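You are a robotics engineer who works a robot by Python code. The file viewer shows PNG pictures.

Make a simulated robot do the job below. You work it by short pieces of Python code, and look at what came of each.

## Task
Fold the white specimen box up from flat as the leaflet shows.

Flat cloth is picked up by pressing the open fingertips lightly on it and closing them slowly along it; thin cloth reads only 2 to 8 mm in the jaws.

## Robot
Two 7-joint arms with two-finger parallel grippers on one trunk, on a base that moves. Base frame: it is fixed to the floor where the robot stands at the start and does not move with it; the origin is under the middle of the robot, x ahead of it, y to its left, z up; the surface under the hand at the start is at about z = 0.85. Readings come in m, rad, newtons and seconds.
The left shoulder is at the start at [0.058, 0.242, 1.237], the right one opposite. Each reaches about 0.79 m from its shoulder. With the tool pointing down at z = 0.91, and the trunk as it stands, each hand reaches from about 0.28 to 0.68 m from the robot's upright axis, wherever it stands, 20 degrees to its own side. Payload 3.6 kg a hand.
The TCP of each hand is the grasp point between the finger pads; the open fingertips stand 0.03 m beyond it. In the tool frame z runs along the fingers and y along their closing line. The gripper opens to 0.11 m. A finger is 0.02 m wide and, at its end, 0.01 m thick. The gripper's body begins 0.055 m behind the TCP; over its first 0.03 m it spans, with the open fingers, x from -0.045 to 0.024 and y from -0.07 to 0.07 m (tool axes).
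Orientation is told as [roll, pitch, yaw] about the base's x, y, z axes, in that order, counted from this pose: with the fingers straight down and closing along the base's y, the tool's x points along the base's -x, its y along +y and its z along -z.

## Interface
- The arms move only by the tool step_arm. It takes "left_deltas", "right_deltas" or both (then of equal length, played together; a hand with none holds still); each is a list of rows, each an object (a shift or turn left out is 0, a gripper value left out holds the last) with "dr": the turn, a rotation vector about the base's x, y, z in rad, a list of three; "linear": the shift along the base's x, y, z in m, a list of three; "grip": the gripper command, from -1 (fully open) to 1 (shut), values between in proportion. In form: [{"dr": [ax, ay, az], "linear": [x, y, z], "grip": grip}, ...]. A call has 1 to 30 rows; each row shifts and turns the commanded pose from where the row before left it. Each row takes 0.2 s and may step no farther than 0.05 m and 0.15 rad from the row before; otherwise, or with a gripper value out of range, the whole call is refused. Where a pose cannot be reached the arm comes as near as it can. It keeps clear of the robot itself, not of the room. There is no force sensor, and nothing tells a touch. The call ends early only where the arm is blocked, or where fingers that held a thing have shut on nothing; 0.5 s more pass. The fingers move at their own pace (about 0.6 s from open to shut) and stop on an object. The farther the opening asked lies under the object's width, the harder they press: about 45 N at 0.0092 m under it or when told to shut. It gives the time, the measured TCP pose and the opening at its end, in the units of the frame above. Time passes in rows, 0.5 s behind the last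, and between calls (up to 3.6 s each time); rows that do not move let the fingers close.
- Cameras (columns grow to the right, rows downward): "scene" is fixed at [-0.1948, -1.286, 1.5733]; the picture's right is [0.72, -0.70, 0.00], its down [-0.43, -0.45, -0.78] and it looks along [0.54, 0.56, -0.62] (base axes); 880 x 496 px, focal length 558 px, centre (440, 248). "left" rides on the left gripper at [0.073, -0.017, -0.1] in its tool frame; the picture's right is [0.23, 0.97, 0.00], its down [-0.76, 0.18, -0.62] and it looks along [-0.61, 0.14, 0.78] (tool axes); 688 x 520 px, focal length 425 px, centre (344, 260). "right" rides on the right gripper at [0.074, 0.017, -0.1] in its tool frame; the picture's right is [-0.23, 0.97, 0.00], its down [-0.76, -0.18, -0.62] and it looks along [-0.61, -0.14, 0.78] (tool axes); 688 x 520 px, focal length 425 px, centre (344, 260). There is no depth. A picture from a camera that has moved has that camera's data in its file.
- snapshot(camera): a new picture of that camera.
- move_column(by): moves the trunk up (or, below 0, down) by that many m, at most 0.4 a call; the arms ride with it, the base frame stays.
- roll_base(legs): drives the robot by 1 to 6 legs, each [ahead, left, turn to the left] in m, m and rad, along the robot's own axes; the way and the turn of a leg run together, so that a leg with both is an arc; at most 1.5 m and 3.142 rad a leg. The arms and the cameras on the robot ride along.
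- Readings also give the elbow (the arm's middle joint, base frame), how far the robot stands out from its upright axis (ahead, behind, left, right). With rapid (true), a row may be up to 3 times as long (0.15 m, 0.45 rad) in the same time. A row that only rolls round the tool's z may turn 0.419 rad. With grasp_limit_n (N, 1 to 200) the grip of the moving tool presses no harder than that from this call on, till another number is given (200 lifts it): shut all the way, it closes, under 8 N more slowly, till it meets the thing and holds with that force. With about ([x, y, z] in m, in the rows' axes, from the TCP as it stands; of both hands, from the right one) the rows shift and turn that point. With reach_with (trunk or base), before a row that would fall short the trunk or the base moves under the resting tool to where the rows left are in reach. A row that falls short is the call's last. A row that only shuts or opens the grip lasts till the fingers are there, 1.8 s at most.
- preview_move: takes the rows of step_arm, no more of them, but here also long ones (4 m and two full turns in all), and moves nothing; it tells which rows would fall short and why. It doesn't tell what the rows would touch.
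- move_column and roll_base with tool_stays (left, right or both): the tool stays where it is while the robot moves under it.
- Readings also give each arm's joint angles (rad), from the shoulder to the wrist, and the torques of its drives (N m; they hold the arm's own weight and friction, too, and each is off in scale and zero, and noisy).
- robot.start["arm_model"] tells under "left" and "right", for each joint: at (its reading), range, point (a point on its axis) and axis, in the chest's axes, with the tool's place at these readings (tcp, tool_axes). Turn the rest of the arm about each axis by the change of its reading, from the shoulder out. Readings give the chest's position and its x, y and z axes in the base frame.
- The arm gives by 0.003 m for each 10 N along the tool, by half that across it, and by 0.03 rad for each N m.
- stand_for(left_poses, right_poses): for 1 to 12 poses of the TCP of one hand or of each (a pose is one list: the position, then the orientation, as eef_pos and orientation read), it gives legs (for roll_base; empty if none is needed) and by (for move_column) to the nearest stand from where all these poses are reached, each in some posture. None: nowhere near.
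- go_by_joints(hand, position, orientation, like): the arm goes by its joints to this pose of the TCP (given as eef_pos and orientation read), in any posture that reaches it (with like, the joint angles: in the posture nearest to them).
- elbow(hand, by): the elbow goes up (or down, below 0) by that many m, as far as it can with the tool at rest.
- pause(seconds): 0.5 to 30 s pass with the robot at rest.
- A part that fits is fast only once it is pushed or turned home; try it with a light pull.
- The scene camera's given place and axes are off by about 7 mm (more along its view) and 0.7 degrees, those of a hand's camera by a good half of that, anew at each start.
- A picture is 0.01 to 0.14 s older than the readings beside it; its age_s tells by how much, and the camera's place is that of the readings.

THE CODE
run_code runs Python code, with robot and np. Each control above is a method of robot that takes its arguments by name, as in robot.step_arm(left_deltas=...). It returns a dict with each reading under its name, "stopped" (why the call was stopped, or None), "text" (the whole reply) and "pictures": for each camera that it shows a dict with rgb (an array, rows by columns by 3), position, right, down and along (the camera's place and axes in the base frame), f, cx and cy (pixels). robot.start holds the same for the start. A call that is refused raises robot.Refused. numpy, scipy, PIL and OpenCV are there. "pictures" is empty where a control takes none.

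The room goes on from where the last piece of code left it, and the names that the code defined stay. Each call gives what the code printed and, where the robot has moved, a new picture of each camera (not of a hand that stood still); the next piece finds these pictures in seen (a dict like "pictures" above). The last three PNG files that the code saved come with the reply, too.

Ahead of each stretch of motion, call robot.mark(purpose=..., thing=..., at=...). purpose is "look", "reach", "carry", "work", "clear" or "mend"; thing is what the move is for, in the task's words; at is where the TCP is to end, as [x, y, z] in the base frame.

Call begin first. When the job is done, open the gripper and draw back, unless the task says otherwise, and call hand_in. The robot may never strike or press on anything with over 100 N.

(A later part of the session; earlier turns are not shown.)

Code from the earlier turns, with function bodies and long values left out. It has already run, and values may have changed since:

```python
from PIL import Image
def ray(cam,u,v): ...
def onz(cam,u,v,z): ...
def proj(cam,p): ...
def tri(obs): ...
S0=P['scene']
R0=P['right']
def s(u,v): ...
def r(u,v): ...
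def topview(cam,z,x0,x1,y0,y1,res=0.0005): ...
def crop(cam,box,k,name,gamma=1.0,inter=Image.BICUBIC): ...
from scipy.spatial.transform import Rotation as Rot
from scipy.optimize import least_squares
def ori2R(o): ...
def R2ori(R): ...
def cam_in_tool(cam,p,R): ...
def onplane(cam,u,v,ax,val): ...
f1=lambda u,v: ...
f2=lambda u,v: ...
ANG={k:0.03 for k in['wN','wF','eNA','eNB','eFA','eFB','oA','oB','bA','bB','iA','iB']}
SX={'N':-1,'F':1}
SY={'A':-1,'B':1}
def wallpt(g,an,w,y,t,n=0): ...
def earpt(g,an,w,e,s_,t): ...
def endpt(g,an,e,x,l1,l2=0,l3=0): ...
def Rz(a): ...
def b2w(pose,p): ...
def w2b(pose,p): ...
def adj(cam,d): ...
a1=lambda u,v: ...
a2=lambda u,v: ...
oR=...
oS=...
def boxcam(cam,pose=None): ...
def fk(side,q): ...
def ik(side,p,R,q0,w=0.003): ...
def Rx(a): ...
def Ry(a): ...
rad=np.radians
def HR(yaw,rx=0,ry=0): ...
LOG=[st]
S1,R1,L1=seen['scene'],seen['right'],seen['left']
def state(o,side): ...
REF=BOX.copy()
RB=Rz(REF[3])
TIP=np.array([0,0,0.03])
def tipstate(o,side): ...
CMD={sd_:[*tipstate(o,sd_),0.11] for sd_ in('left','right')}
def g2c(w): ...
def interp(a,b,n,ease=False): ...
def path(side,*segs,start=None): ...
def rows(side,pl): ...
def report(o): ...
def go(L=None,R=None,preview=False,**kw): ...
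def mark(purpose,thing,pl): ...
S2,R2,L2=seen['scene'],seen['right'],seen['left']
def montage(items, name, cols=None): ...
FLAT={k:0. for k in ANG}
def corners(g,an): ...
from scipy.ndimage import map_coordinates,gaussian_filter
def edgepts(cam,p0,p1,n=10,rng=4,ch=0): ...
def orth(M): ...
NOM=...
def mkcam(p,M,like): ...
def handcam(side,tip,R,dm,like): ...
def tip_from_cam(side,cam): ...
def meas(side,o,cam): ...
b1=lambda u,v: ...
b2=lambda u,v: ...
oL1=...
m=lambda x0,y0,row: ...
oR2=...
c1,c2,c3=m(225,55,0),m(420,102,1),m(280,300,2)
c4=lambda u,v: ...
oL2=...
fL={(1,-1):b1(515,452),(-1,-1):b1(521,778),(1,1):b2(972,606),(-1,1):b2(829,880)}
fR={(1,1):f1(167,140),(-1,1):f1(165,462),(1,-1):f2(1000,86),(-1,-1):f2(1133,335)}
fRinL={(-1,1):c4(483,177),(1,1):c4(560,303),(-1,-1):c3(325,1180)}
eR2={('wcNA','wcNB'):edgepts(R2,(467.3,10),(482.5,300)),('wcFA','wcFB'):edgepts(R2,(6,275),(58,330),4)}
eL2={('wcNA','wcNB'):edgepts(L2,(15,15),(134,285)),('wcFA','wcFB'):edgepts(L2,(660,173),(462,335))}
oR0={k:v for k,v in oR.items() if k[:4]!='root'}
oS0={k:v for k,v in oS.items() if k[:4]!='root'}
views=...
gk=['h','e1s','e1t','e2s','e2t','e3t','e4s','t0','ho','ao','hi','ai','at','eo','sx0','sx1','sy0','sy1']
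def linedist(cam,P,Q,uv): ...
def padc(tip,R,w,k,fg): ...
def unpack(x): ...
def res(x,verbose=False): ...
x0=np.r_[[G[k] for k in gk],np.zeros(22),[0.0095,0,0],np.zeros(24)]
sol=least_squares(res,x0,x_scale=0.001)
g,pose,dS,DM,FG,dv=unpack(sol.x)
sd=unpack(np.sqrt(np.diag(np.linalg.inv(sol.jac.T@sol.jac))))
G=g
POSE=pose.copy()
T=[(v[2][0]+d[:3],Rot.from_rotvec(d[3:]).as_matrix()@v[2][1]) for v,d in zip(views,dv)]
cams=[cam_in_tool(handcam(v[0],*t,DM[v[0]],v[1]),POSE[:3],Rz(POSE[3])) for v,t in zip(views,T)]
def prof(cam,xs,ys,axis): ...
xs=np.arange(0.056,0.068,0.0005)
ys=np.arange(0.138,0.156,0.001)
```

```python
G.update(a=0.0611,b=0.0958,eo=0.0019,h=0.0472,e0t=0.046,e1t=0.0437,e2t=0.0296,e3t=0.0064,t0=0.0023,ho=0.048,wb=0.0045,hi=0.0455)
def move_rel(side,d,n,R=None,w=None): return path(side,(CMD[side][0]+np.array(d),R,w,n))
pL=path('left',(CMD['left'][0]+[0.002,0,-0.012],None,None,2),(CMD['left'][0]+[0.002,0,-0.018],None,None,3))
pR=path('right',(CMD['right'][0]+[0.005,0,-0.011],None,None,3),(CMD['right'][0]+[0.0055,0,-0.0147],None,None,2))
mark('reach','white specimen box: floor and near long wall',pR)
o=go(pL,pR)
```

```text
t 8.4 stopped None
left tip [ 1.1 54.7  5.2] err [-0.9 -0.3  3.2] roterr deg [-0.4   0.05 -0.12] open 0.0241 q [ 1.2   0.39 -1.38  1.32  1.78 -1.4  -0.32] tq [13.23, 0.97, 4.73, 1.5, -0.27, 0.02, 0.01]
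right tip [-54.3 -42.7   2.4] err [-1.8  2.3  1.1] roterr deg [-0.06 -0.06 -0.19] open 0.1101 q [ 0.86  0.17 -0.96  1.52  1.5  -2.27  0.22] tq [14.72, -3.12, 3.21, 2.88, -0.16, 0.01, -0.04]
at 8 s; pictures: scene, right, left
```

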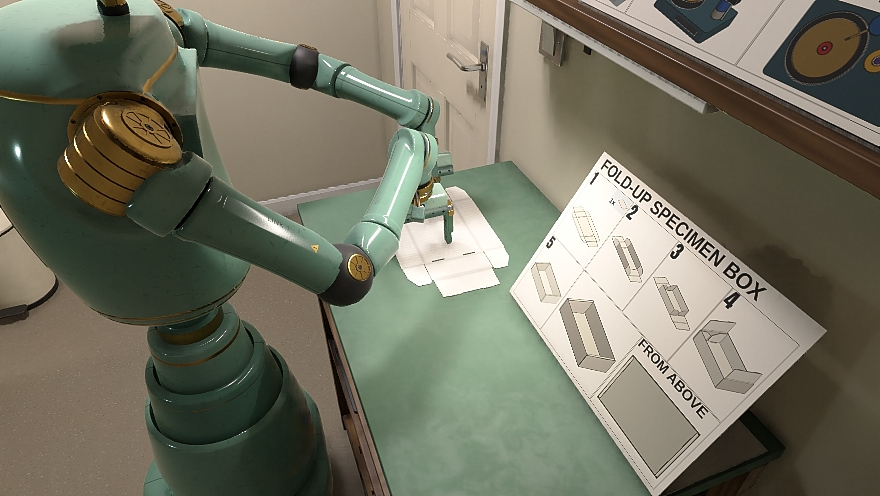

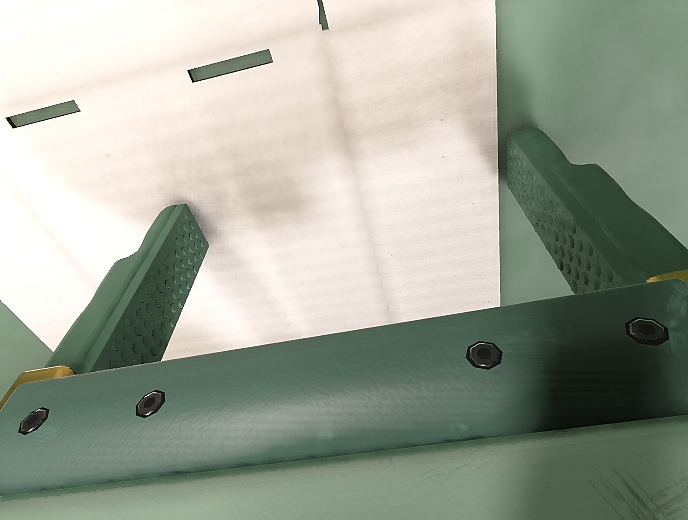

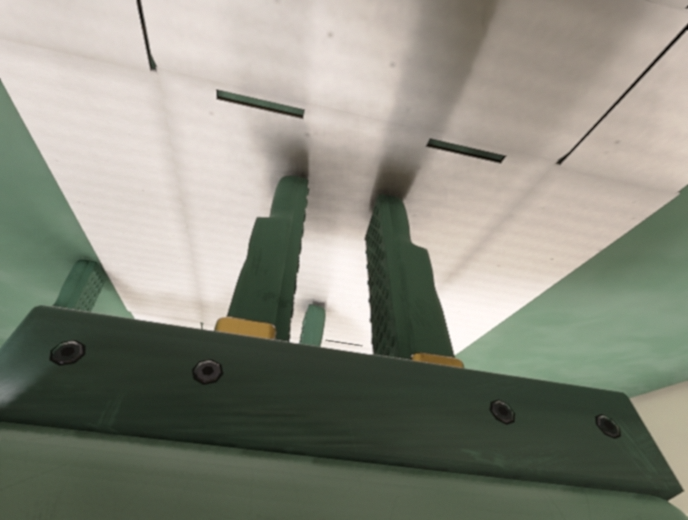

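```python
def snap_edge(cam,P,Q,n,rng,sign_pt,f0=0.15,f1_=0.85,minstep=4):
    # edge points along the model segment P-Q; sign_pt lies on the bright side
    im=cam.get('_g')
    if im is None: im=cam['_g']=gaussian_filter(cam['rgb'][...,0].astype(float),0.8)
    o=[];ss=np.arange(-rng,rng+.01,0.1)
    p0,p1=proj(cam,P),proj(cam,Q);t=(p1-p0)/np.linalg.norm(p1-p0);nn=np.array([-t[1],t[0]])
    if (proj(cam,sign_pt)-p0)@nn<0: nn=-nn
    for f in np.linspace(f0,f1_,n):
        c=proj(cam,P+(Q-P)*f)
        if not(3<c[0]<im.shape[1]-3 and 3<c[1]<im.shape[0]-3): continue
        pr=np.mean([map_coordinates(im,(c+t*k+ss[:,None]*nn-0.5).T[::-1],order=1,mode='nearest') for k in(-1.5,-.75,0,.75,1.5)],0)
        gr=gaussian_filter(np.gradient(pr),4)*10;i=np.argmax(gr)
        if gr[i]>minstep and 2<i<len(ss)-3: o.append(c+nn*ss[i])
    return np.array(o)
def track(side,cam,o,slots,extra=(),an=None,pose=None,show=True):
    # hand pose relative to the floor panel, from the slots (and further edges) in its own picture
    pose=POSE if pose is None else pose
    C=corners(G,an or FLAT);p0,R0_=meas(side,o,cam);pm=p0.copy();p0=w2b(pose,p0);R0_=Rz(-pose[3])@R0_;x=np.zeros(6)
    cam=dict(cam);cam['_g']=gaussian_filter(cam['rgb'][...,0].astype(float),0.8)
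    mk=lambda x:handcam(side,p0+x[:3],Rot.from_rotvec(x[3:]).as_matrix()@R0_,DM[side],cam)
    for rng in(12,4,2.5):
        c=mk(x);E=[]
        for k in slots:
            q=[C['s00'+k],C['s10'+k],C['s11'+k],C['s01'+k]];mid=np.mean(q,0)
            for i in range(4):
                P_,Q_=q[i],q[(i+1)%4];E.append((P_,Q_,snap_edge(c,P_,Q_,5 if i%2==0 else 3,rng,P_+Q_-mid,*((0.15,0.85) if i%2==0 else(0.35,0.65)))))
        for k1,k2,fa,fb in extra: E.append((C[k1],C[k2],snap_edge(c,C[k1],C[k2],6,rng,np.zeros(3),fa,fb)))
        E=[e for e in E if len(e[2])]
        f=lambda x:np.r_[np.concatenate([linedist(mk(x),*e) for e in E])/0.4,x[:3]/0.005,x[3:]/[0.0017,0.0017,0.01]]
        s_=least_squares(f,x,x_scale=0.001,loss='soft_l1');x=s_.x
    p,R=p0+x[:3],Rot.from_rotvec(x[3:]).as_matrix()@R0_
    if show:
        print(side,'rms',np.sqrt(np.mean(s_.fun**2)).round(2),'n',len(s_.fun)-6,'tip in box',(p*1000).round(1),'cmd-tip',((CMD[side][0]-p)*1000).round(1),'meas-tip',((pm-p)*1000).round(1),'rot vs cmd',np.degrees(Rot.from_matrix(R@CMD[side][1].T).as_rotvec()).round(2))
        print('   pads',[(padc(p,R,o[side+'_opening'],k,FG)*1000).round(1).tolist() for k in[(1,1),(-1,1),(1,-1),(-1,-1)]])
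    return p,R,mk(x)
track('right',R2,LOG[2],['NA','FA'],[('wcNA','wcNB',0.1,0.5)]);track('left',L2,LOG[2],['NB','FB'])
track('right',seen['right'],o,['NA','FA'],[('wcNA','wcNB',0.1,0.5)]);track('left',seen['left'],o,['NB','FB']);
```

```text
right rms 0.36 n 38 tip in box [-60.6 -43.1  15.3] cmd-tip [  8.1  -1.9 -14. ] meas-tip [2.4 0.2 0.8] rot vs cmd [ 0.01 -0.05 -0.13]
   pads [[-116.7, -52.5, 12.8], [-116.6, -33.4, 12.8], [-4.6, -52.8, 16.9], [-4.5, -33.6, 16.9]]
left rms 0.73 n 32 tip in box [-3.  55.4 18.5] cmd-tip [  5.   -0.4 -16.5] meas-tip [ 2.5 -0.3  1.1] rot vs cmd [-0.26  0.12  0.04]
   pads [[10.1, 64.2, 14.7], [10.1, 46.2, 21.3], [-16.1, 64.2, 14.7], [-16.1, 46.2, 21.4]]
right rms 0.43 n 38 tip in box [-55.6 -42.4   1.3] cmd-tip [ 3.1 -2.6 -0. ] meas-tip [ 1.6 -0.5  1.3] rot vs cmd [-0.07  0.   -0.11]
   pads [[-111.7, -51.9, -1.1], [-111.6, -32.7, -1.1], [0.4, -52.1, 2.8], [0.4, -32.9, 2.8]]
left rms 0.78 n 32 tip in box [-1.2 55.2  4.6] cmd-tip [ 3.2 -0.2 -2.6] meas-tip [ 2.  -0.2  0.9] rot vs cmd [-0.41  0.09  0.01]
   pads [[11.9, 64.0, 0.7], [11.9, 46.1, 7.4], [-14.3, 64.0, 0.8], [-14.3, 46.0, 7.5]]
at 8 s; pictures: none, as the robot has not moved
```

```python
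base=CMD['right'][0]+[0.0038,0,0.0007];Rw=CMD['right'][1];Lw=0.0472
def arc(base,sgn,al,d): return base+[sgn*(Lw-(Lw-d)*np.cos(rad(al))),0,(Lw-d)*np.sin(rad(al))]
pR=path('right',(base-[0,0,0.0006],None,None,2),*[(arc(base,1,al,d/1000),None,None,1) for al,d in[(0,0.2),(4,0.4),(10,0.6),(20,1.0),(30,1.3),(40,1.5),(50,1.6),(60,1.7)]])
mark('work','white specimen box: near long wall',pR)
o=go(None,pR)
```

```text
t 10.9 stopped None
left tip [ 1.5 55.6  5.2] err [-0.5  0.6  3.2] roterr deg [-0.45 -0.11  0.  ] open 0.0241 q [ 1.2   0.39 -1.38  1.32  1.78 -1.4  -0.32] tq [13.31, 1.29, 4.3, 1.77, -0.18, -0.06, 0.05]
right tip [-24.9 -44.   41.8] err [-0.6  1.   0.4] roterr deg [-0.06 -0.06 -0.19] open 0.1101 q [ 0.97  0.15 -0.94  1.45  1.62 -2.34  0.24] tq [16.75, -2.67, 4.64, 3.45, -0.11, 0.03, -0.04]
at 11 s; pictures: scene, right
```

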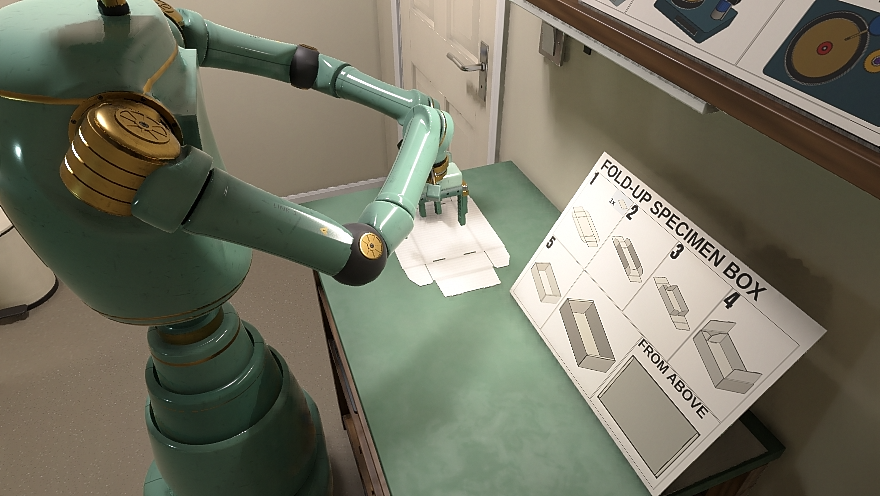

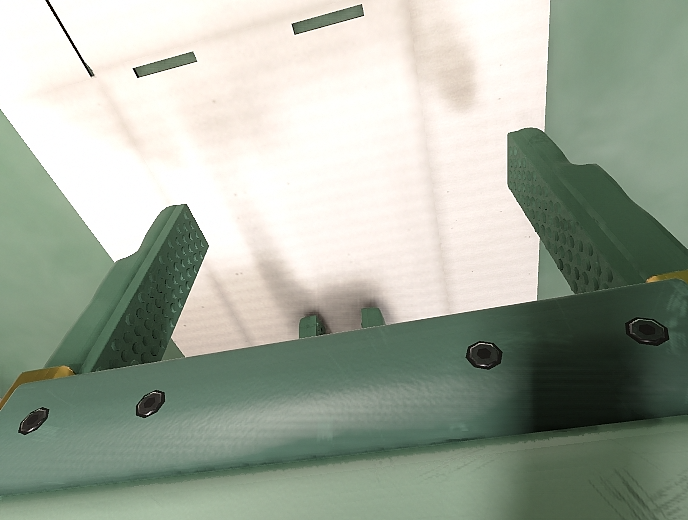

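```python
R4=seen['right'];L4=robot.snapshot(camera='left')['pictures']['left']
pr,Rr,cr=track('right',R4,o,['NA','FA'],[('wcFA','wcFB',0.1,0.5)]);pl,Rl,cl=track('left',L4,o,['NB','FB'],[('wcFA','wcFB',0.3,0.9)])
def fitang(key,obs,an,a0=None):
    def f(x):
        a=dict(an);a.update(zip(key,x));C=corners(G,a)
        return np.concatenate([(linedist(c,C[k[0]],C[k[1]],uv) if isinstance(k,tuple) else proj(c,C[k])-uv) for c,k,uv in obs])
    s_=least_squares(f,[an[k] for k in key] if a0 is None else rad(a0));return np.degrees(s_.x).round(1),np.sqrt(np.mean(s_.fun**2)).round(2)
print(fitang(['wN'],[(cr,('wcNA','wcNB'),edgepts(R4,(549.5,10),(545.5,120)))],FLAT))
print(fitang(['wN'],[(cl,('wcNA','wcNB'),edgepts(L4,(8,92),(85,235),rng=25))],FLAT))
Image.fromarray(L4['rgb']).save('f1.png')
```

```text
right rms 0.42 n 37 tip in box [-28.1 -42.9  40.5] cmd-tip [ 3.8 -2.1  0.9] meas-tip [ 3.3 -1.   1.5] rot vs cmd [-0.05 -0.1  -0.63]
   pads [[-84.2, -51.9, 38.0], [-84.0, -32.7, 37.9], [27.9, -53.1, 42.1], [28.1, -34.0, 42.0]]
left rms 0.74 n 38 tip in box [-1.3 55.2  4.4] cmd-tip [ 3.3 -0.2 -2.4] meas-tip [2.6 0.5 1. ] rot vs cmd [-0.38  0.13 -0.49]
   pads [[11.8, 63.9, 0.6], [11.7, 45.9, 7.2], [-14.3, 64.1, 0.6], [-14.5, 46.1, 7.3]]
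(array([-0.4]), np.float64(0.15))
(array([0.5]), np.float64(0.15))
at 11 s; pictures: f1.png
```

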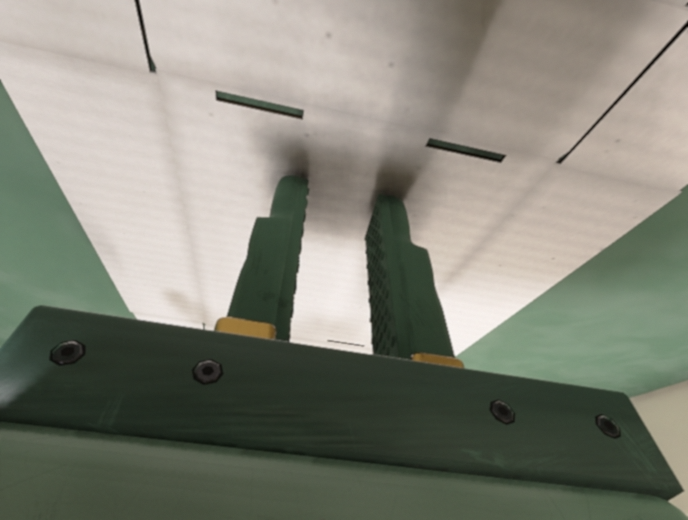

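```python
def setpose(obs):
    # obs: list of (p_box,R_box,p_ref,R_ref)
    yaw=np.mean([Rot.from_matrix(Rm@Rb.T).as_rotvec()[2] for pb,Rb,pm,Rm in obs])
    t=np.mean([pm-Rz(yaw)@pb for pb,Rb,pm,Rm in obs],0);return np.array([t[0],t[1],POSE[2],yaw])
POSE=np.array([0.0028,0,0.0011,-0.0015+rad(0.5)])
Rw=HR(90.5,0,-1.6)
# pad face at -108.3 needs tip -52.2 in the box, i.e. command -52.2+3.6
pR=path('right',((-0.0505,-0.03,0.012),Rw,None,3),((-0.0505,-0.028,0.003),None,None,1),((-0.050,-0.028,0.0003),None,None,1),((-0.047,-0.028,0.0003),None,None,2))
pL=move_rel('left',[0,0,-0.0025],3)
mark('mend','white specimen box: near long wall',pR)
o=go(pL,pR)
def snaps():
    return [robot.snapshot(camera=c)['pictures'][c] for c in('scene','right','left')]
S,Rc_,Lc_=snaps()
pr,Rr,cr=track('right',Rc_,o,['NA','FA'],[('wcNA','wcNB',0.05,0.27)]);pl,Rl,cl=track('left',Lc_,o,['NB','FB'],[('wcFA','wcFB',0.3,0.9)])
crop(Rc_,(460,100,580,220),8,'f1.png',0.7);crop(Lc_,(20,200,160,320),8,'f2.png',0.7)
```

```text
t 12.6 stopped None
left tip [ 1.4 55.6  5. ] err [-0.6  0.6  5.5] roterr deg [-0.4  -0.22  0.1 ] open 0.0241 q [ 1.2   0.4  -1.38  1.32  1.78 -1.4  -0.32] tq [9.83, 0.46, 2.25, 1.41, -0.05, -0.23, 0.04]
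right tip [-50.5 -24.6   1.9] err [-3.5  3.4  1.6] roterr deg [0.18 0.63 0.  ] open 0.1101 q [ 0.88  0.12 -0.97  1.44  1.49 -2.26  0.19] tq [16.35, -2.15, 4.37, 2.73, -0.8, 0.01, -0.05]
right rms 0.26 n 18 tip in box [-52.9 -25.4   0.1] cmd-tip [ 5.9 -2.6  0.2] meas-tip [2.  0.9 1.8] rot vs cmd [ 0.12  0.6  -0.47]
   pads [[-109.0, -35.0, -1.4], [-109.0, -15.8, -1.4], [3.2, -35.0, 0.5], [3.1, -15.8, 0.6]]
left rms 0.7 n 38 tip in box [-1.3 55.2  4.2] cmd-tip [ 3.3 -0.2 -4.7] meas-tip [3.3 0.5 1.1] rot vs cmd [-0.37 -0.12 -0.48]
   pads [[11.8, 63.9, 0.4], [11.7, 45.9, 7.1], [-14.3, 64.1, 0.4], [-14.5, 46.1, 7.1]]
at 13 s; pictures: scene, right, f1.png, f2.png
```

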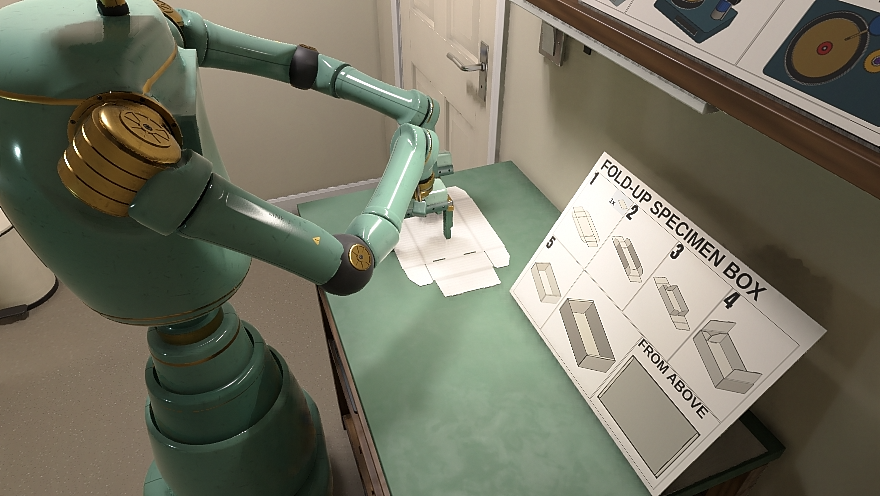

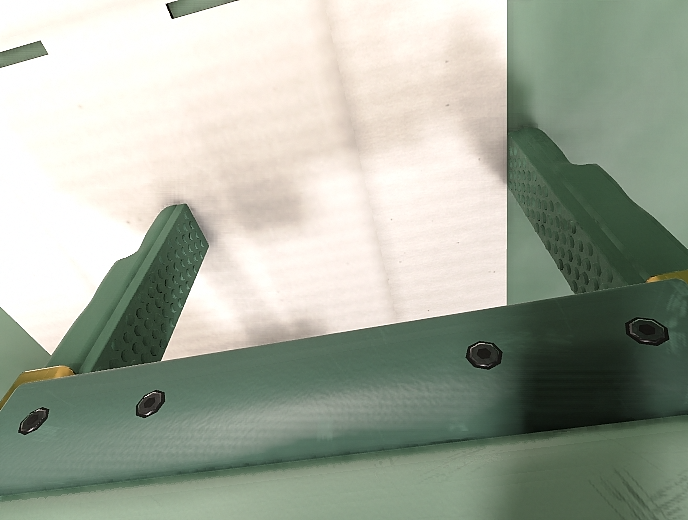

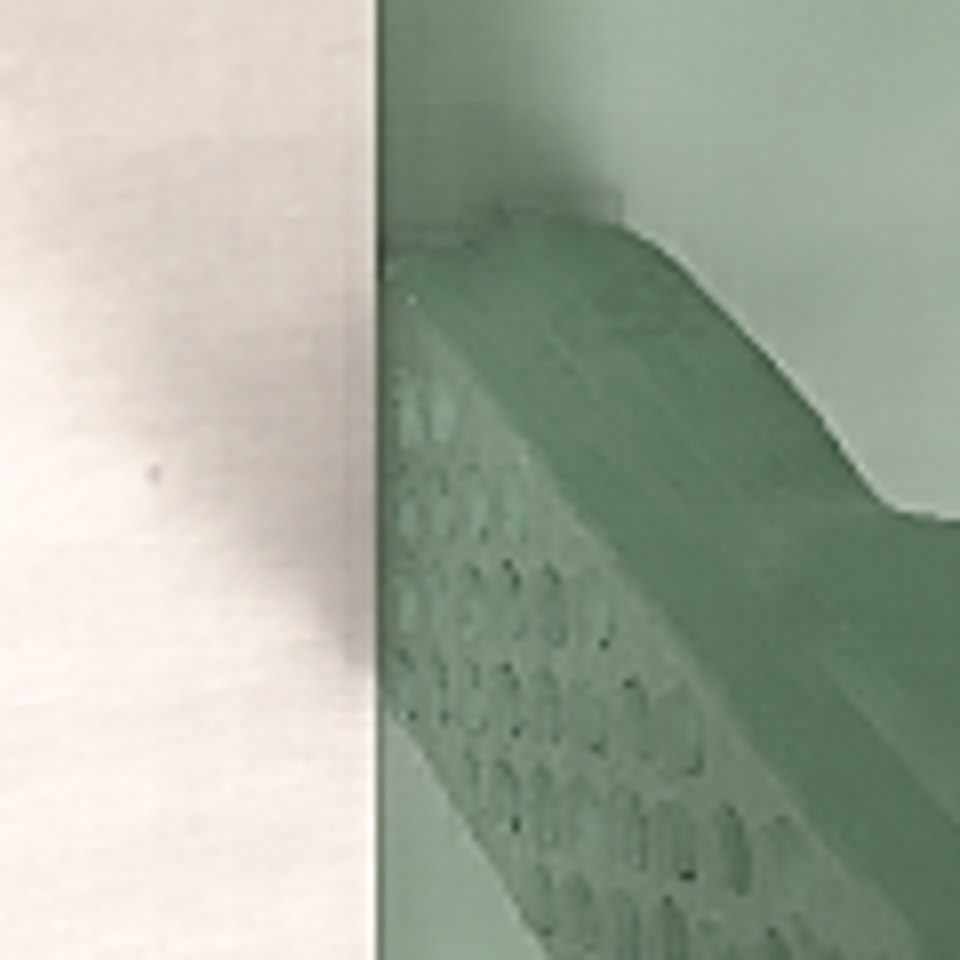

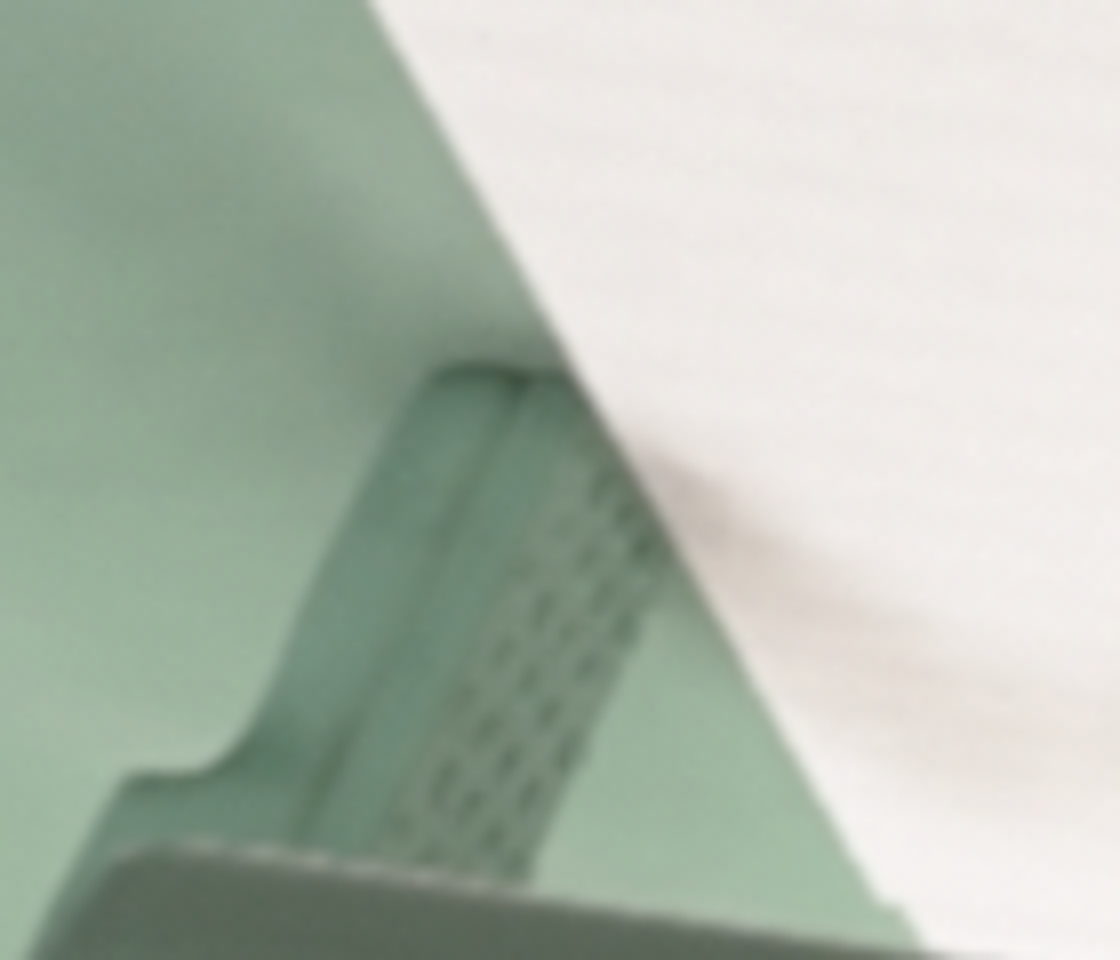

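```python
def padpt(c,sgn): return c[0]+c[1]@np.array([0,sgn*c[2]/2,0])
def at_pad(P,R,w,sgn,n): return (np.array(P)-R@np.array([0,sgn*w/2,0]),R,w,n)
P0=padpt(CMD['right'],1);print(P0)
Rw=HR(90.5,0,-2.6);base=P0+[0.0025,0,0]
pR=path('right',at_pad(base,Rw,0.11,1,2),at_pad(arc(base,1,3,0.0002),Rw,0.11,1,1),at_pad(arc(base,1,8,0.0004),Rw,0.11,1,1))
mark('work','white specimen box: near long wall',pR)
o=go(None,pR)
S,Rc_,Lc_=snaps()
pr,Rr,cr=track('right',Rc_,o,['NA','FA']);pl,Rl,cl=track('left',Lc_,o,['NB','FB'],[('wcFA','wcFB',0.3,0.9)])
print(fitang(['wN'],[(cl,('wcNA','wcNB'),edgepts(Lc_,(8,92),(70,215),rng=25))],FLAT))
crop(Rc_,(460,100,580,220),6,'f1.png',0.7);crop(Lc_,(20,200,160,320),6,'f2.png',0.7)
```

```text
[-0.102  -0.0285 -0.0012]
t 13.7 stopped None
left tip [ 1.9 55.8  4.9] err [-0.1  0.8  5.4] roterr deg [-0.45 -0.16  0.08] open 0.0239 q [ 1.2   0.4  -1.38  1.32  1.78 -1.4  -0.32] tq [9.96, 0.37, 1.94, 1.33, -0.01, -0.42, 0.01]
right tip [-44.6 -26.2   7.9] err [-0.9  1.8  0.1] roterr deg [0.19 0.25 0.06] open 0.1101 q [ 0.89  0.12 -0.97  1.46  1.49 -2.26  0.2 ] tq [15.6, -3.46, 3.78, 3.94, -0.1, 0.06, -0.03]
right rms 0.55 n 11 tip in box [-48.4 -24.8   4.6] cmd-tip [ 4.7 -3.2  3.1] meas-tip [ 3.  -1.1  3.7] rot vs cmd [ 0.11  0.26 -1.62]
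   pads [[-104.5, -33.2, 1.8], [-104.2, -14.1, 1.9], [7.5, -35.4, 6.4], [7.9, -16.3, 6.5]]
left rms 0.79 n 38 tip in box [-2.  55.2  4.3] cmd-tip [ 4.  -0.2 -4.8] meas-tip [4.  0.5 1. ] rot vs cmd [-0.45 -0.05 -1.54]
   pads [[11.2, 63.6, 0.5], [10.7, 45.7, 7.2], [-14.7, 64.3, 0.4], [-15.2, 46.4, 7.1]]
(array([0.6]), np.float64(0.17))
at 14 s; pictures: scene, right, f1.png, f2.png
```

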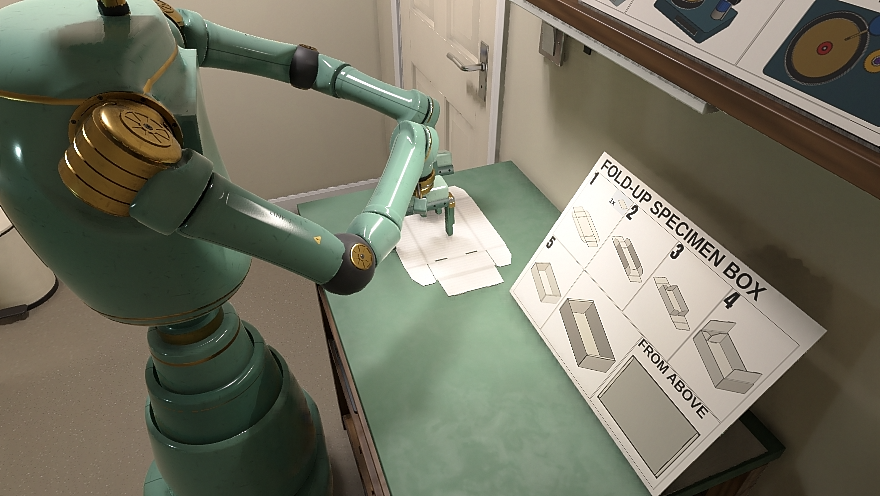

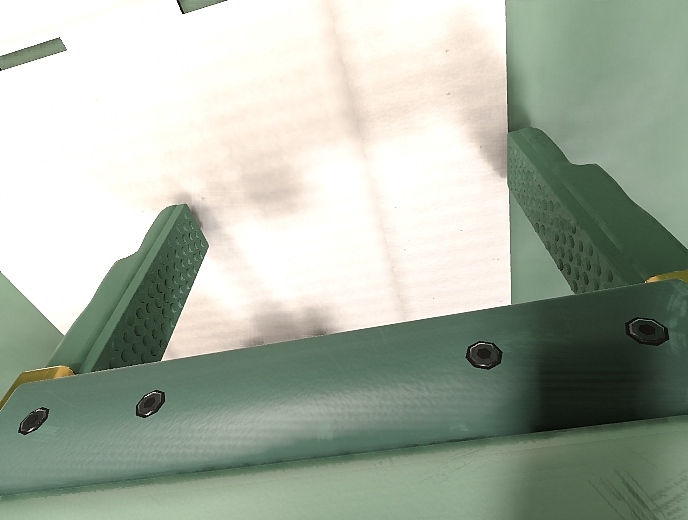

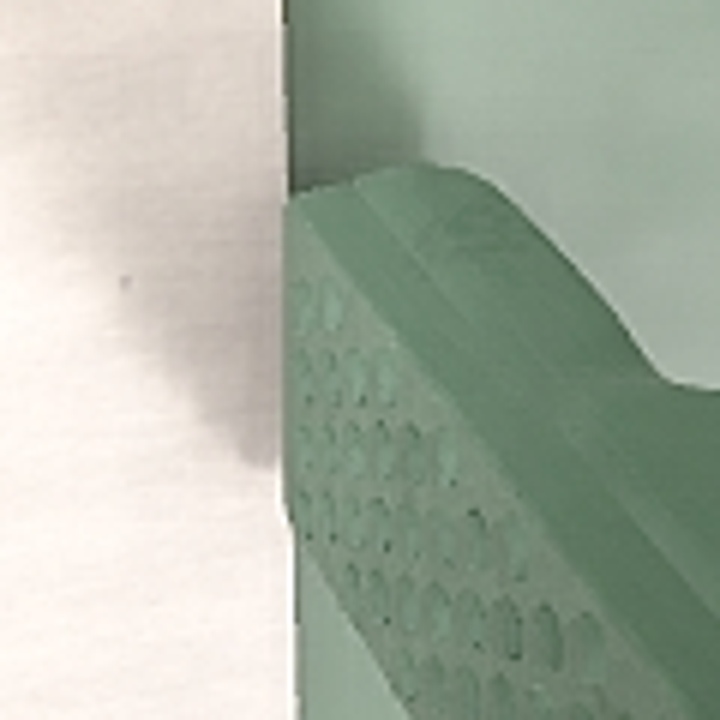

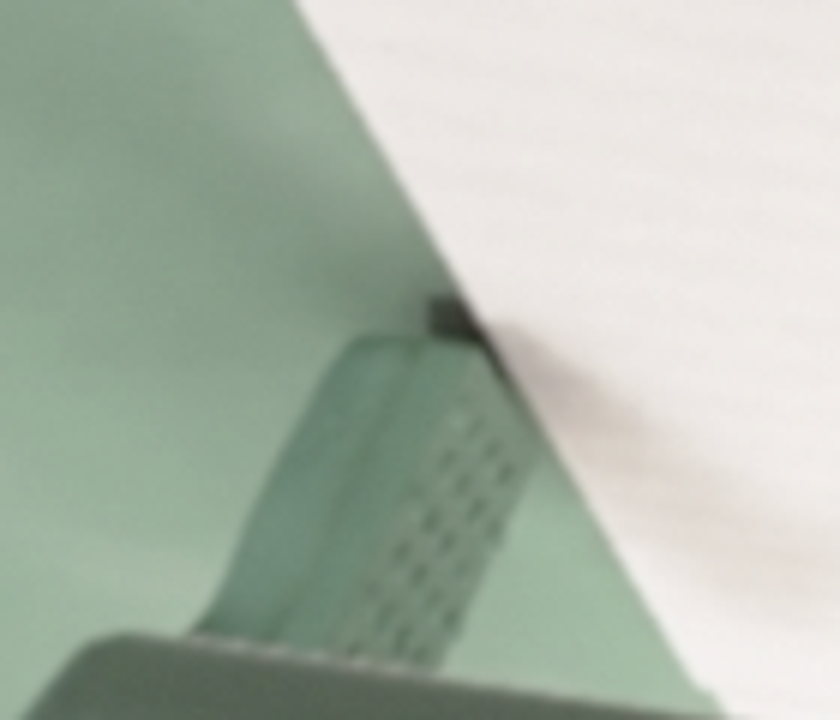

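```python
c1_=handcam('left',*T[1],DM['left'],L1);c0_=handcam('right',*T[0],DM['right'],R0)
E=np.array([onplane(c1_,*uv,2,-0.0004) for uv in edgepts(L1,(615,10),(525,185),6,6,1)]+[onplane(c0_,*uv,2,-0.0004) for uv in edgepts(R0,(496,10),(410,268),6,6,1)])
print(E[:,:2]);TE=np.polyfit(E[:,0],E[:,1],1);print(TE)
yaw=2.4
L0p=CMD['left'][0].copy();dL=np.array([-0.094,0.132,0])
pL=path('left',(L0p+[0,0,0.003],None,None,1),(L0p+[0,0,0.003]+0.15*dL,None,None,3))
pR=path('right',((-0.04,-0.025,0.018),HR(90.5,5,-2),0.1,1),((-0.035,0.0,0.025),HR(91,15,0),0.06,3))
pL2=path('left',(L0p+[0,0,0.003]+dL,Rz(rad(0.9))@CMD['left'][1],None,9,1),start=pL[-1])
pR2=path('right',((-0.089,0.14,0.02),Rz(rad(yaw))@HR(90,25,0),0.034,9,1),start=pR[-1])
go(pL+pL2,pR+pR2,preview=True)
mark('carry','white specimen box',pL2)
o=go(pL,pR)
S,Rc_,Lc_=snaps();pl,Rl,cl=track('left',Lc_,o,['NB','FB'],pose=np.array([0.004-0.013,0.018,0.0011,rad(1.5)]))
if np.linalg.norm(pl[:2]-[-0.002,0.055])<0.003:
    o=go(pL2,pR2)
```

```text
[[-0.2488  0.1999]
 [-0.2229  0.2012]
 [-0.1945  0.2024]
 [-0.1631  0.2038]
 [-0.1283  0.2055]
 [-0.0896  0.2066]
 [-0.2059  0.2031]
 [-0.1643  0.2047]
 [-0.1164  0.2069]
 [-0.0608  0.2088]
 [ 0.0048  0.2116]
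 [ 0.0836  0.218 ]]
[0.0501 0.2124]
every row is in reach
t 14.9 stopped None
left tip [-14.7  74.    5.9] err [-2.6 -0.8  3.4] roterr deg [-0.51 -0.05  0.04] open 0.0239 q [ 1.18  0.48 -1.38  1.44  1.77 -1.4  -0.29] tq [12.67, 1.21, 4.19, 1.84, 0.08, -0.35, 0.06]
right tip [-33.3   3.3  26.4] err [1.7 3.3 1.4] roterr deg [ 0.13 -0.24  0.2 ] open 0.0599 q [ 0.86  0.13 -0.83  1.45  1.51 -2.06 -0.01] tq [16.04, -2.77, 3.99, 3.71, 0.03, 0.35, -0.05]
Traceback (most recent call last):
  File "code22", line 14, in <module>
    S,Rc_,Lc_=snaps();pl,Rl,cl=track('left',Lc_,o,['NB','FB'],pose=np.array([0.004-0.013,0.018,0.0011,rad(1.5)]))
                               ~~~~~^^^^^^^^^^^^^^^^^^^^^^^^^^^^^^^^^^^^^^^^^^^^^^^^^^^^^^^^^^^^^^^^^^^^^^^^^^^^^
  File "code17", line 31, in track
    s_=least_squares(f,x,x_scale=0.001,loss='soft_l1');x=s_.x
  File "code17", line 30, in <lambda>
    f=lambda x:np.r_[np.concatenate([linedist(mk(x),*e) for e in E])/0.4,x[:3]/0.005,x[3:]/[0.0017,0.0017,0.01]]
                     ~~~~~~~~~~~~~~^^^^^^^^^^^^^^^^^^^^^^^^^^^^^^^^^
ValueError: need at least one array to concatenate
at 15 s; pictures: scene, right, left
```

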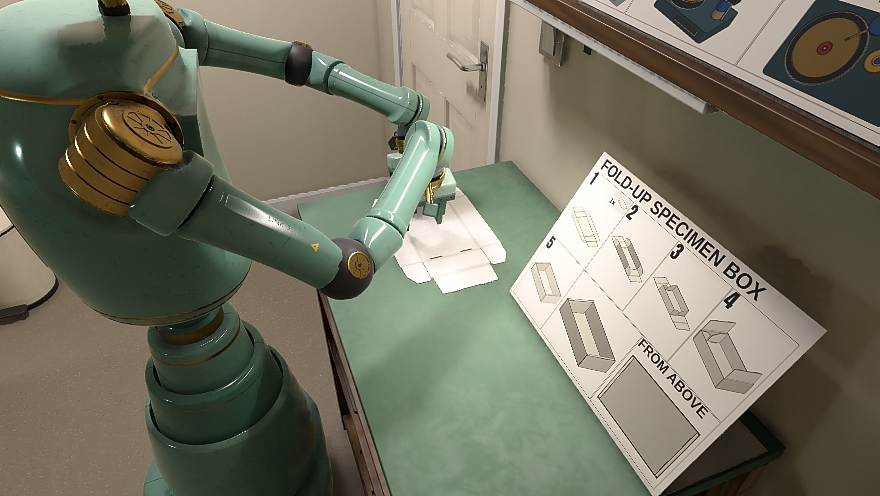

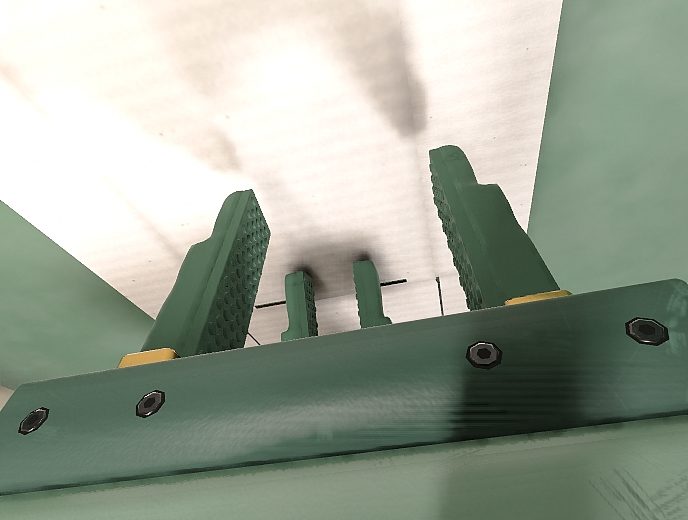

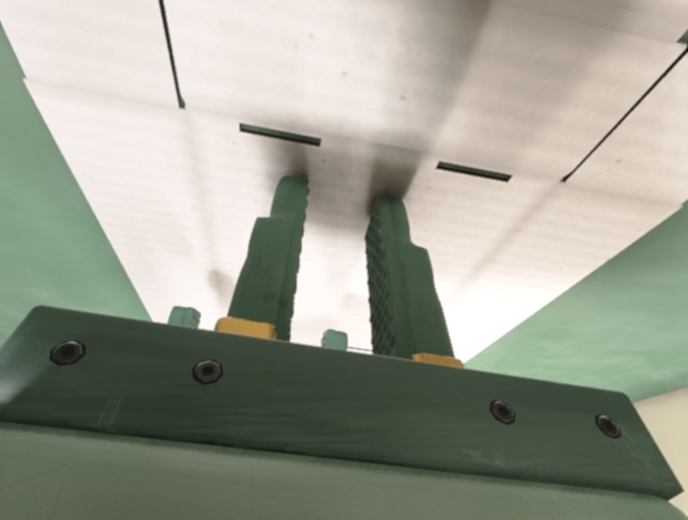

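```python
def track2(side,cam,o,pts,slots=(),extra=(),an=None):
    # rough pose from a few picked points, then the edges
    C=corners(G,an or FLAT);pm,Rm=meas(side,o,cam);c=handcam(side,pm,Rm,DM[side],cam)
    f=lambda x:np.concatenate([proj(c,b2w([x[0],x[1],0.0011,x[2]],C[k]))-uv for k,uv in pts.items()])
    x=least_squares(f,POSE[[0,1,3]]).x;pose=np.array([x[0],x[1],0.0011,x[2]]);print('rough',pose[:2],np.degrees(pose[3]))
    if not slots: return pose
    p,R,cc=track(side,cam,o,slots,extra,an,pose);pose=setpose([(p,R,pm,Rm)]);print('pose',pose[:2],np.degrees(pose[3]))
    return pose,p,R,cc
POSE,pl,Rl,cl=track2('left',Lc_,o,{'sm1NB':(240,128),'sm1FB':(511,178)},['NB','FB'],[('wcFA','wcFB',0.3,0.9),('wcNA','wcNB',0.3,0.9)])
print(o['text'])
crop(Rc_,(260,230,420,345),9,'f1.png',0.7)
```

```text
rough [-0.0021  0.0108] 2.471878269392911
left rms 0.8 n 44 tip in box [-8.8 64.3  4.3] cmd-tip [-3.3 10.5 -1.8] meas-tip [-5.2 10.6  1.4] rot vs cmd [-0.36 -0.03 -2.03]
   pads [[4.4, 72.7, 0.5], [3.8, 54.7, 7.2], [-21.5, 73.6, 0.5], [-22.1, 55.6, 7.2]]
pose [-0.0029  0.0109] 2.059322080685608
t: 14.9
left_eef_pos: [0.4786, -0.5133, 0.8836]
left_orientation: [0.001, -0.358, -2.009]
left_opening: 0.0239
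left_joint angles: [1.183, 0.48, -1.381, 1.435, 1.77, -1.4, -0.291]
left_joint torques: [12.67, 1.21, 4.19, 1.84, 0.08, -0.35, 0.06]
left_elbow: [0.4267, -0.1799, 1.1069]
right_eef_pos: [0.4239, -0.586, 0.905]
right_orientation: [-0.009, -0.264, 1.155]
right_opening: 0.0599
right_joint angles: [0.859, 0.126, -0.833, 1.454, 1.51, -2.065, -0.007]
right_joint torques: [16.04, -2.77, 3.99, 3.71, 0.03, 0.35, -0.05]
right_elbow: [0.1349, -0.7268, 1.0219]
left joints allow a turn about the tool's z of: [2.618, -3.316]
right joints allow a turn about the tool's z of: [2.967, -2.967]
trunk travel left (down, up): [-0.352, 0.411]
robot x, y, heading: [-0.0145, -0.3685, -0.438]
stands out: [0.563, 0.307, 0.432, 0.332]
chest position: [0.0221, -0.3874, 1.2382]
chest axes: [[0.9007, -0.4215, -0.1056], [0.4239, 0.9057, -0.0001], [0.0957, -0.0446, 0.9944]]
at 15 s; pictures: f1.png
```

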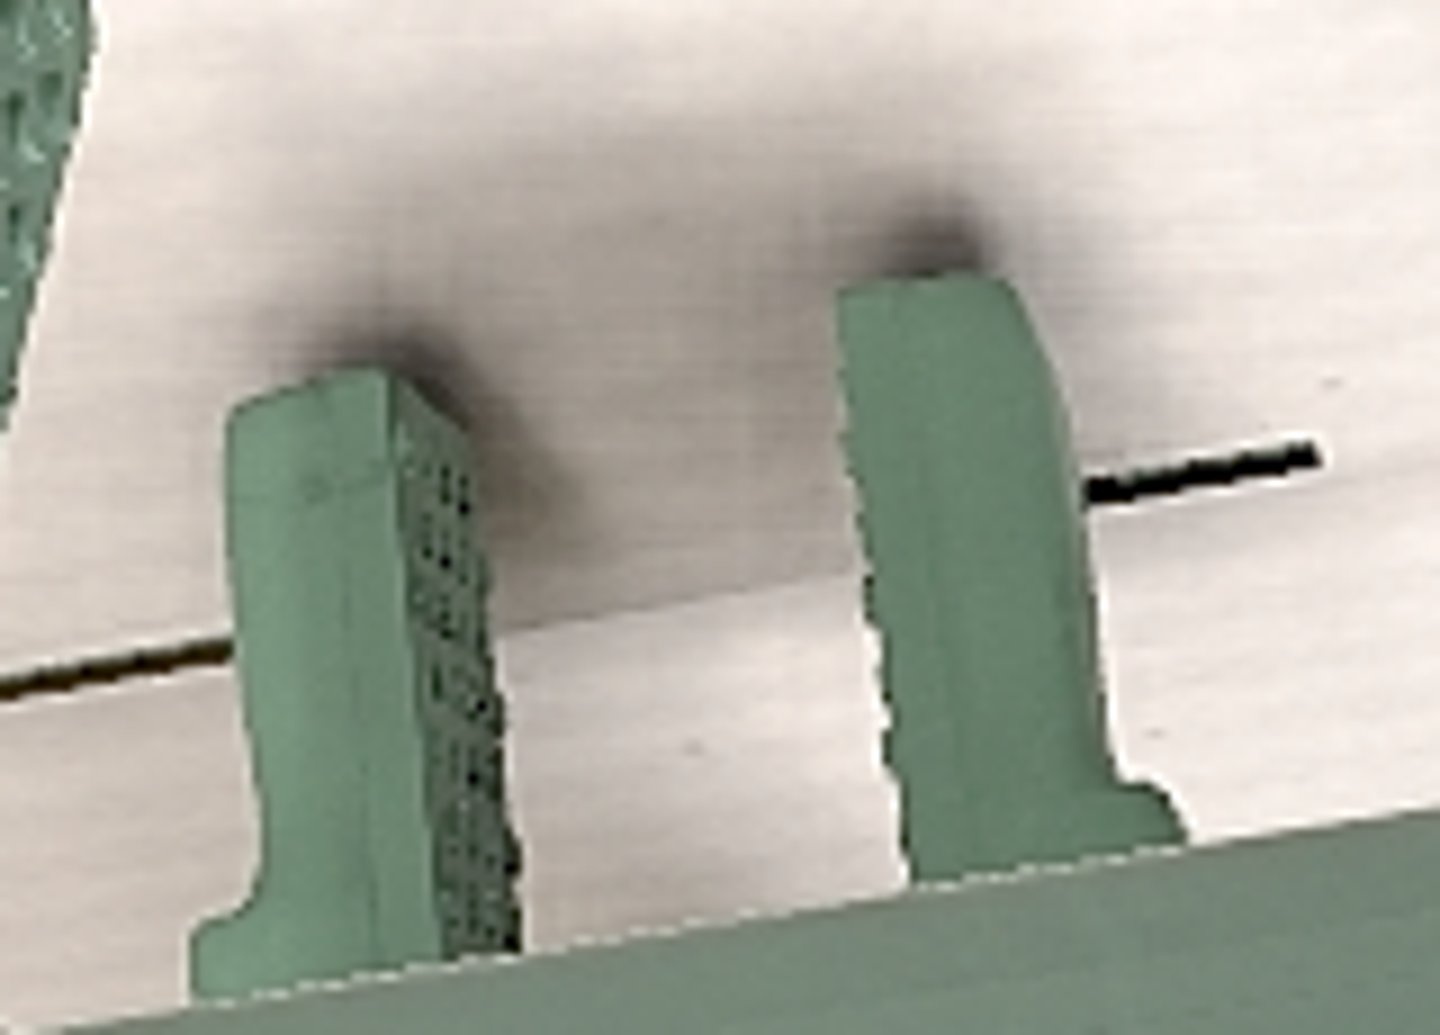

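```python
L0p=CMD['left'][0].copy();dL=np.array([-0.088,0.122,0]);pl0=pl.copy()
pL=path('left',(L0p+[0,0,-0.004],None,None,1),(L0p+[0,0,-0.004]+0.12*dL,None,None,4))
mark('carry','white specimen box',pL)
o=go(pL,None)
S,Rc_,Lc_=snaps()
```

```text
t 16.2 stopped None
left tip [-23.3  87.4   5.7] err [-0.6 -2.   7.2] roterr deg [-0.8  -0.43  0.12] open 0.024 q [ 1.17  0.53 -1.38  1.49  1.76 -1.39 -0.3 ] tq [7.45, 4.11, 0.02, 0.95, -0.23, -1.45, 0.11]
right tip [-35.4   3.7  25.8] err [-0.4  3.7  0.8] roterr deg [ 0.13 -0.24  0.2 ] open 0.0599 q [ 0.86  0.13 -0.83  1.45  1.51 -2.06 -0.01] tq [16.41, -3.92, 3.74, 3.38, 0.08, 0.23, 0.0]
at 16 s; pictures: scene, left
```

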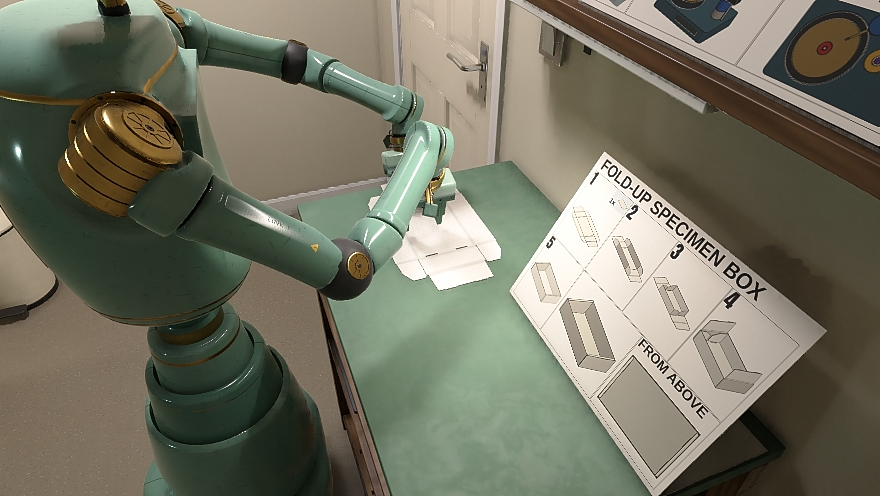

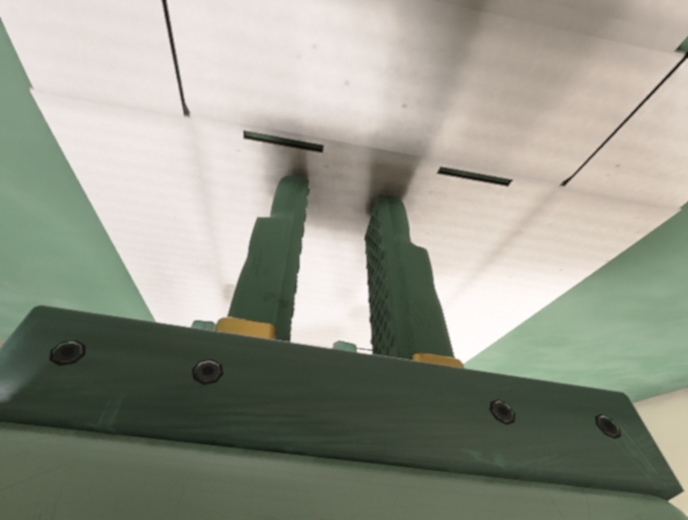

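```python
POSE,pl,Rl,cl=track2('left',Lc_,o,{'sm1NB':(244,134),'sm1FB':(512,182)},['NB','FB'],[('wcFA','wcFB',0.3,0.9),('wcNA','wcNB',0.3,0.9)])
print((pl-pl0)*1000)
def jac(side,o):
    q=np.array(o[side+'_joint angles']);p,R,pts,axs=fk(side,q);tip=p+R@TIP
    Cb=RB.T@np.array(o['chest axes']).T
    return Cb@np.array([np.cross(a,tip-c) for a,c in zip(axs,pts)]).T
def force(side,o,o0):
    J=jac(side,o);dt=np.array(o[side+'_joint torques'])-np.array(o0[side+'_joint torques']);w=1/np.array([1,1,.6,.6,.25,.25,.1])
    return np.linalg.lstsq(J.T*w[:,None],-dt*w,rcond=None)[0].round(1)
for oo in LOG[3:]: print(force('left',oo,LOG[2]),force('right',oo,LOG[2]))
```

```text
rough [-0.009  0.021] 2.610052255377954
left rms 0.88 n 44 tip in box [-10.1  66.4   4.1] cmd-tip [-12.5  23.   -5.6] meas-tip [-12.5  21.    2.2] rot vs cmd [-0.66 -0.32 -2.26]
   pads [[3.2, 74.7, 0.4], [2.5, 56.8, 7.1], [-22.8, 75.7, 0.2], [-23.5, 57.8, 7.0]]
pose [-0.0098  0.0214] 2.3011487895276277
[-1.2997  2.1047 -0.1986]
[-1.6  0.4  5.6] [-1.1 -1.2  4.3]
[-0.6 -0.1  5.3] [-1.1 -0.6 -0.4]
[ 0.4  1.8 11.7] [-5.3 -1.6  4.1]
[ 1.2  1.1 11.5] [-0.4 -1.2  0.7]
[ 1.4 -1.1  4.6] [-1.  -2.1  1. ]
[ 4.6 -4.1 13.1] [-0.9 -2.3  1.3]
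at 16 s; pictures: none, as the robot has not moved
```

```python
OFF={'left':np.array([-0.0007,0.0,0.0]),'right':np.array([0.0,0.003,0.001])}   # reached minus commanded, in free air
def B(side,p,R,w,n,*e,pose=None,pad=0):
    # a waypoint given in the box's frame; pad=+-1: p is that finger's pad edge
    pose=POSE if pose is None else pose
    p=np.array(p,float)-(R@np.array([0,pad*w/2,0]) if pad else 0)
    return (b2w(pose,p)-OFF[side],Rz(pose[3])@R,w,n,*e)
GOAL=np.array([-0.09,0.1325,0.0011,rad(2.5)])
RH=HR(90,25);mid=POSE+(GOAL-POSE)*0.55
pR=path('right',B('right',(0.008,0.008,0.014),RH,0.034,3),B('right',(0.01,0.01,-0.002),RH,0.034,2),B('right',(0.004,0.02,-0.002),RH,0.034,10,pose=mid))
pL=path('left',B('left',(-0.012,0.072,0.015),HR(-90,-20),0.024,2),B('left',(-0.03,0.085,0.028),HR(-90,-18,-8),0.04,3),B('left',(-0.07,0.09,0.04),HR(-90,-12,-28),0.08,10,pose=mid))
pR2=path('right',B('right',(0.0,0.03,-0.002),RH,0.034,8,pose=GOAL),start=pR[-1])
pL2=path('left',B('left',(-0.118,0.088,0.012),HR(-90,-10,-38),0.09,8,pose=GOAL,pad=-1),start=pL[-1])
pL3=path('left',B('left',(-0.105,0.088,-0.012),HR(-90,-10,-38),0.09,1,pose=GOAL,pad=-1),B('left',(-0.045,0.088,0.028),HR(-90,-10,-5),0.09,1,pose=GOAL,pad=-1),B('left',(0.118,0.088,0.03),HR(-90,-10,35),0.09,1,pose=GOAL,pad=1),B('left',(0.118,0.088,-0.012),HR(-90,-10,35),0.09,1,pose=GOAL,pad=1),B('left',(0.045,0.088,0.028),HR(-90,-10,5),0.09,1,pose=GOAL,pad=1),start=pL2[-1])
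go(pL+pL2+pL3,pR+pR2,preview=True)
```

```text
left hand would fall short: row 21, 22, 23 (row 21: joint 4 at its end (1 is at the shoulder); short by 0.004 m and 0.017 rad; another posture of the arm reaches the last pose; with reach_with the robot looks for a place from which the rows are in reach)
at 16 s; pictures: scene
```

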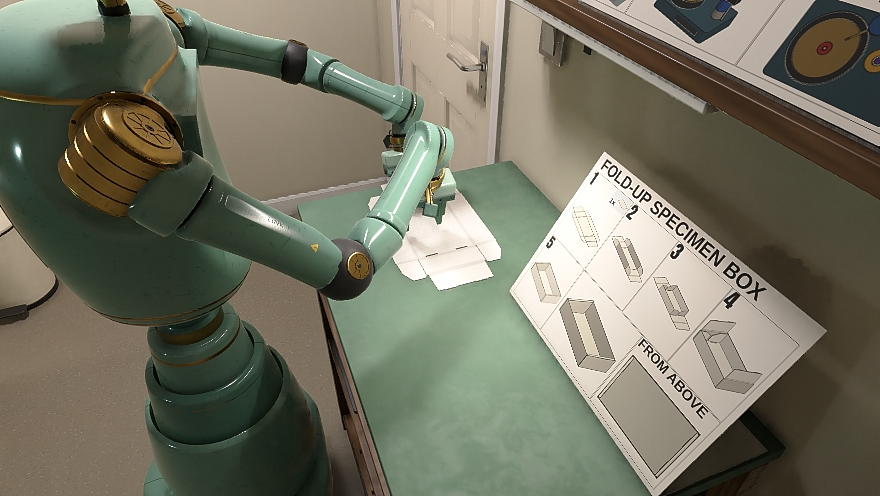

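```python
for X0,tn,tf in[(-0.07,35,30),(-0.075,35,33),(-0.08,32,35),(-0.065,38,30)]:
    GOAL=np.array([X0,np.polyval(TE,X0)+0.018-0.094,0.0011,rad(2.5)]);mid=POSE+(GOAL-POSE)*0.55
    pR=path('right',B('right',(0.008,0.008,0.014),RH,0.034,1),B('right',(0.01,0.01,-0.002),RH,0.034,1),B('right',(0.0,0.03,-0.002),RH,0.034,2,pose=GOAL))
    pL=path('left',B('left',(-0.012,0.072,0.015),HR(-90,-20),0.024,1),B('left',(-0.03,0.085,0.028),HR(-90,-18,-8),0.04,1),B('left',(-0.118,0.088,0.012),HR(-90,-10,-tn),0.11,2,pose=GOAL,pad=-1),
      B('left',(-0.113,0.088,-0.012),HR(-90,-10,-tn),0.11,1,pose=GOAL,pad=-1),B('left',(-0.095,0.088,0.02),HR(-90,-10,-tn),0.11,1,pose=GOAL,pad=-1),B('left',(-0.045,0.088,0.028),HR(-90,-10,-5),0.11,1,pose=GOAL,pad=-1),B('left',(0.115,0.088,0.03),HR(-90,-10,tf),0.11,1,pose=GOAL,pad=1),B('left',(0.115,0.088,-0.012),HR(-90,-10,tf),0.11,1,pose=GOAL,pad=1),B('left',(0.045,0.088,0.028),HR(-90,-10,5),0.11,1,pose=GOAL,pad=1))
    print(X0,tn,tf);go(pL,pR,preview=True)
```

```text
-0.07 35 30
every row is in reach
-0.075 35 33
every row is in reach
-0.08 32 35
every row is in reach
-0.065 38 30
every row is in reach
at 16 s; pictures: scene
```

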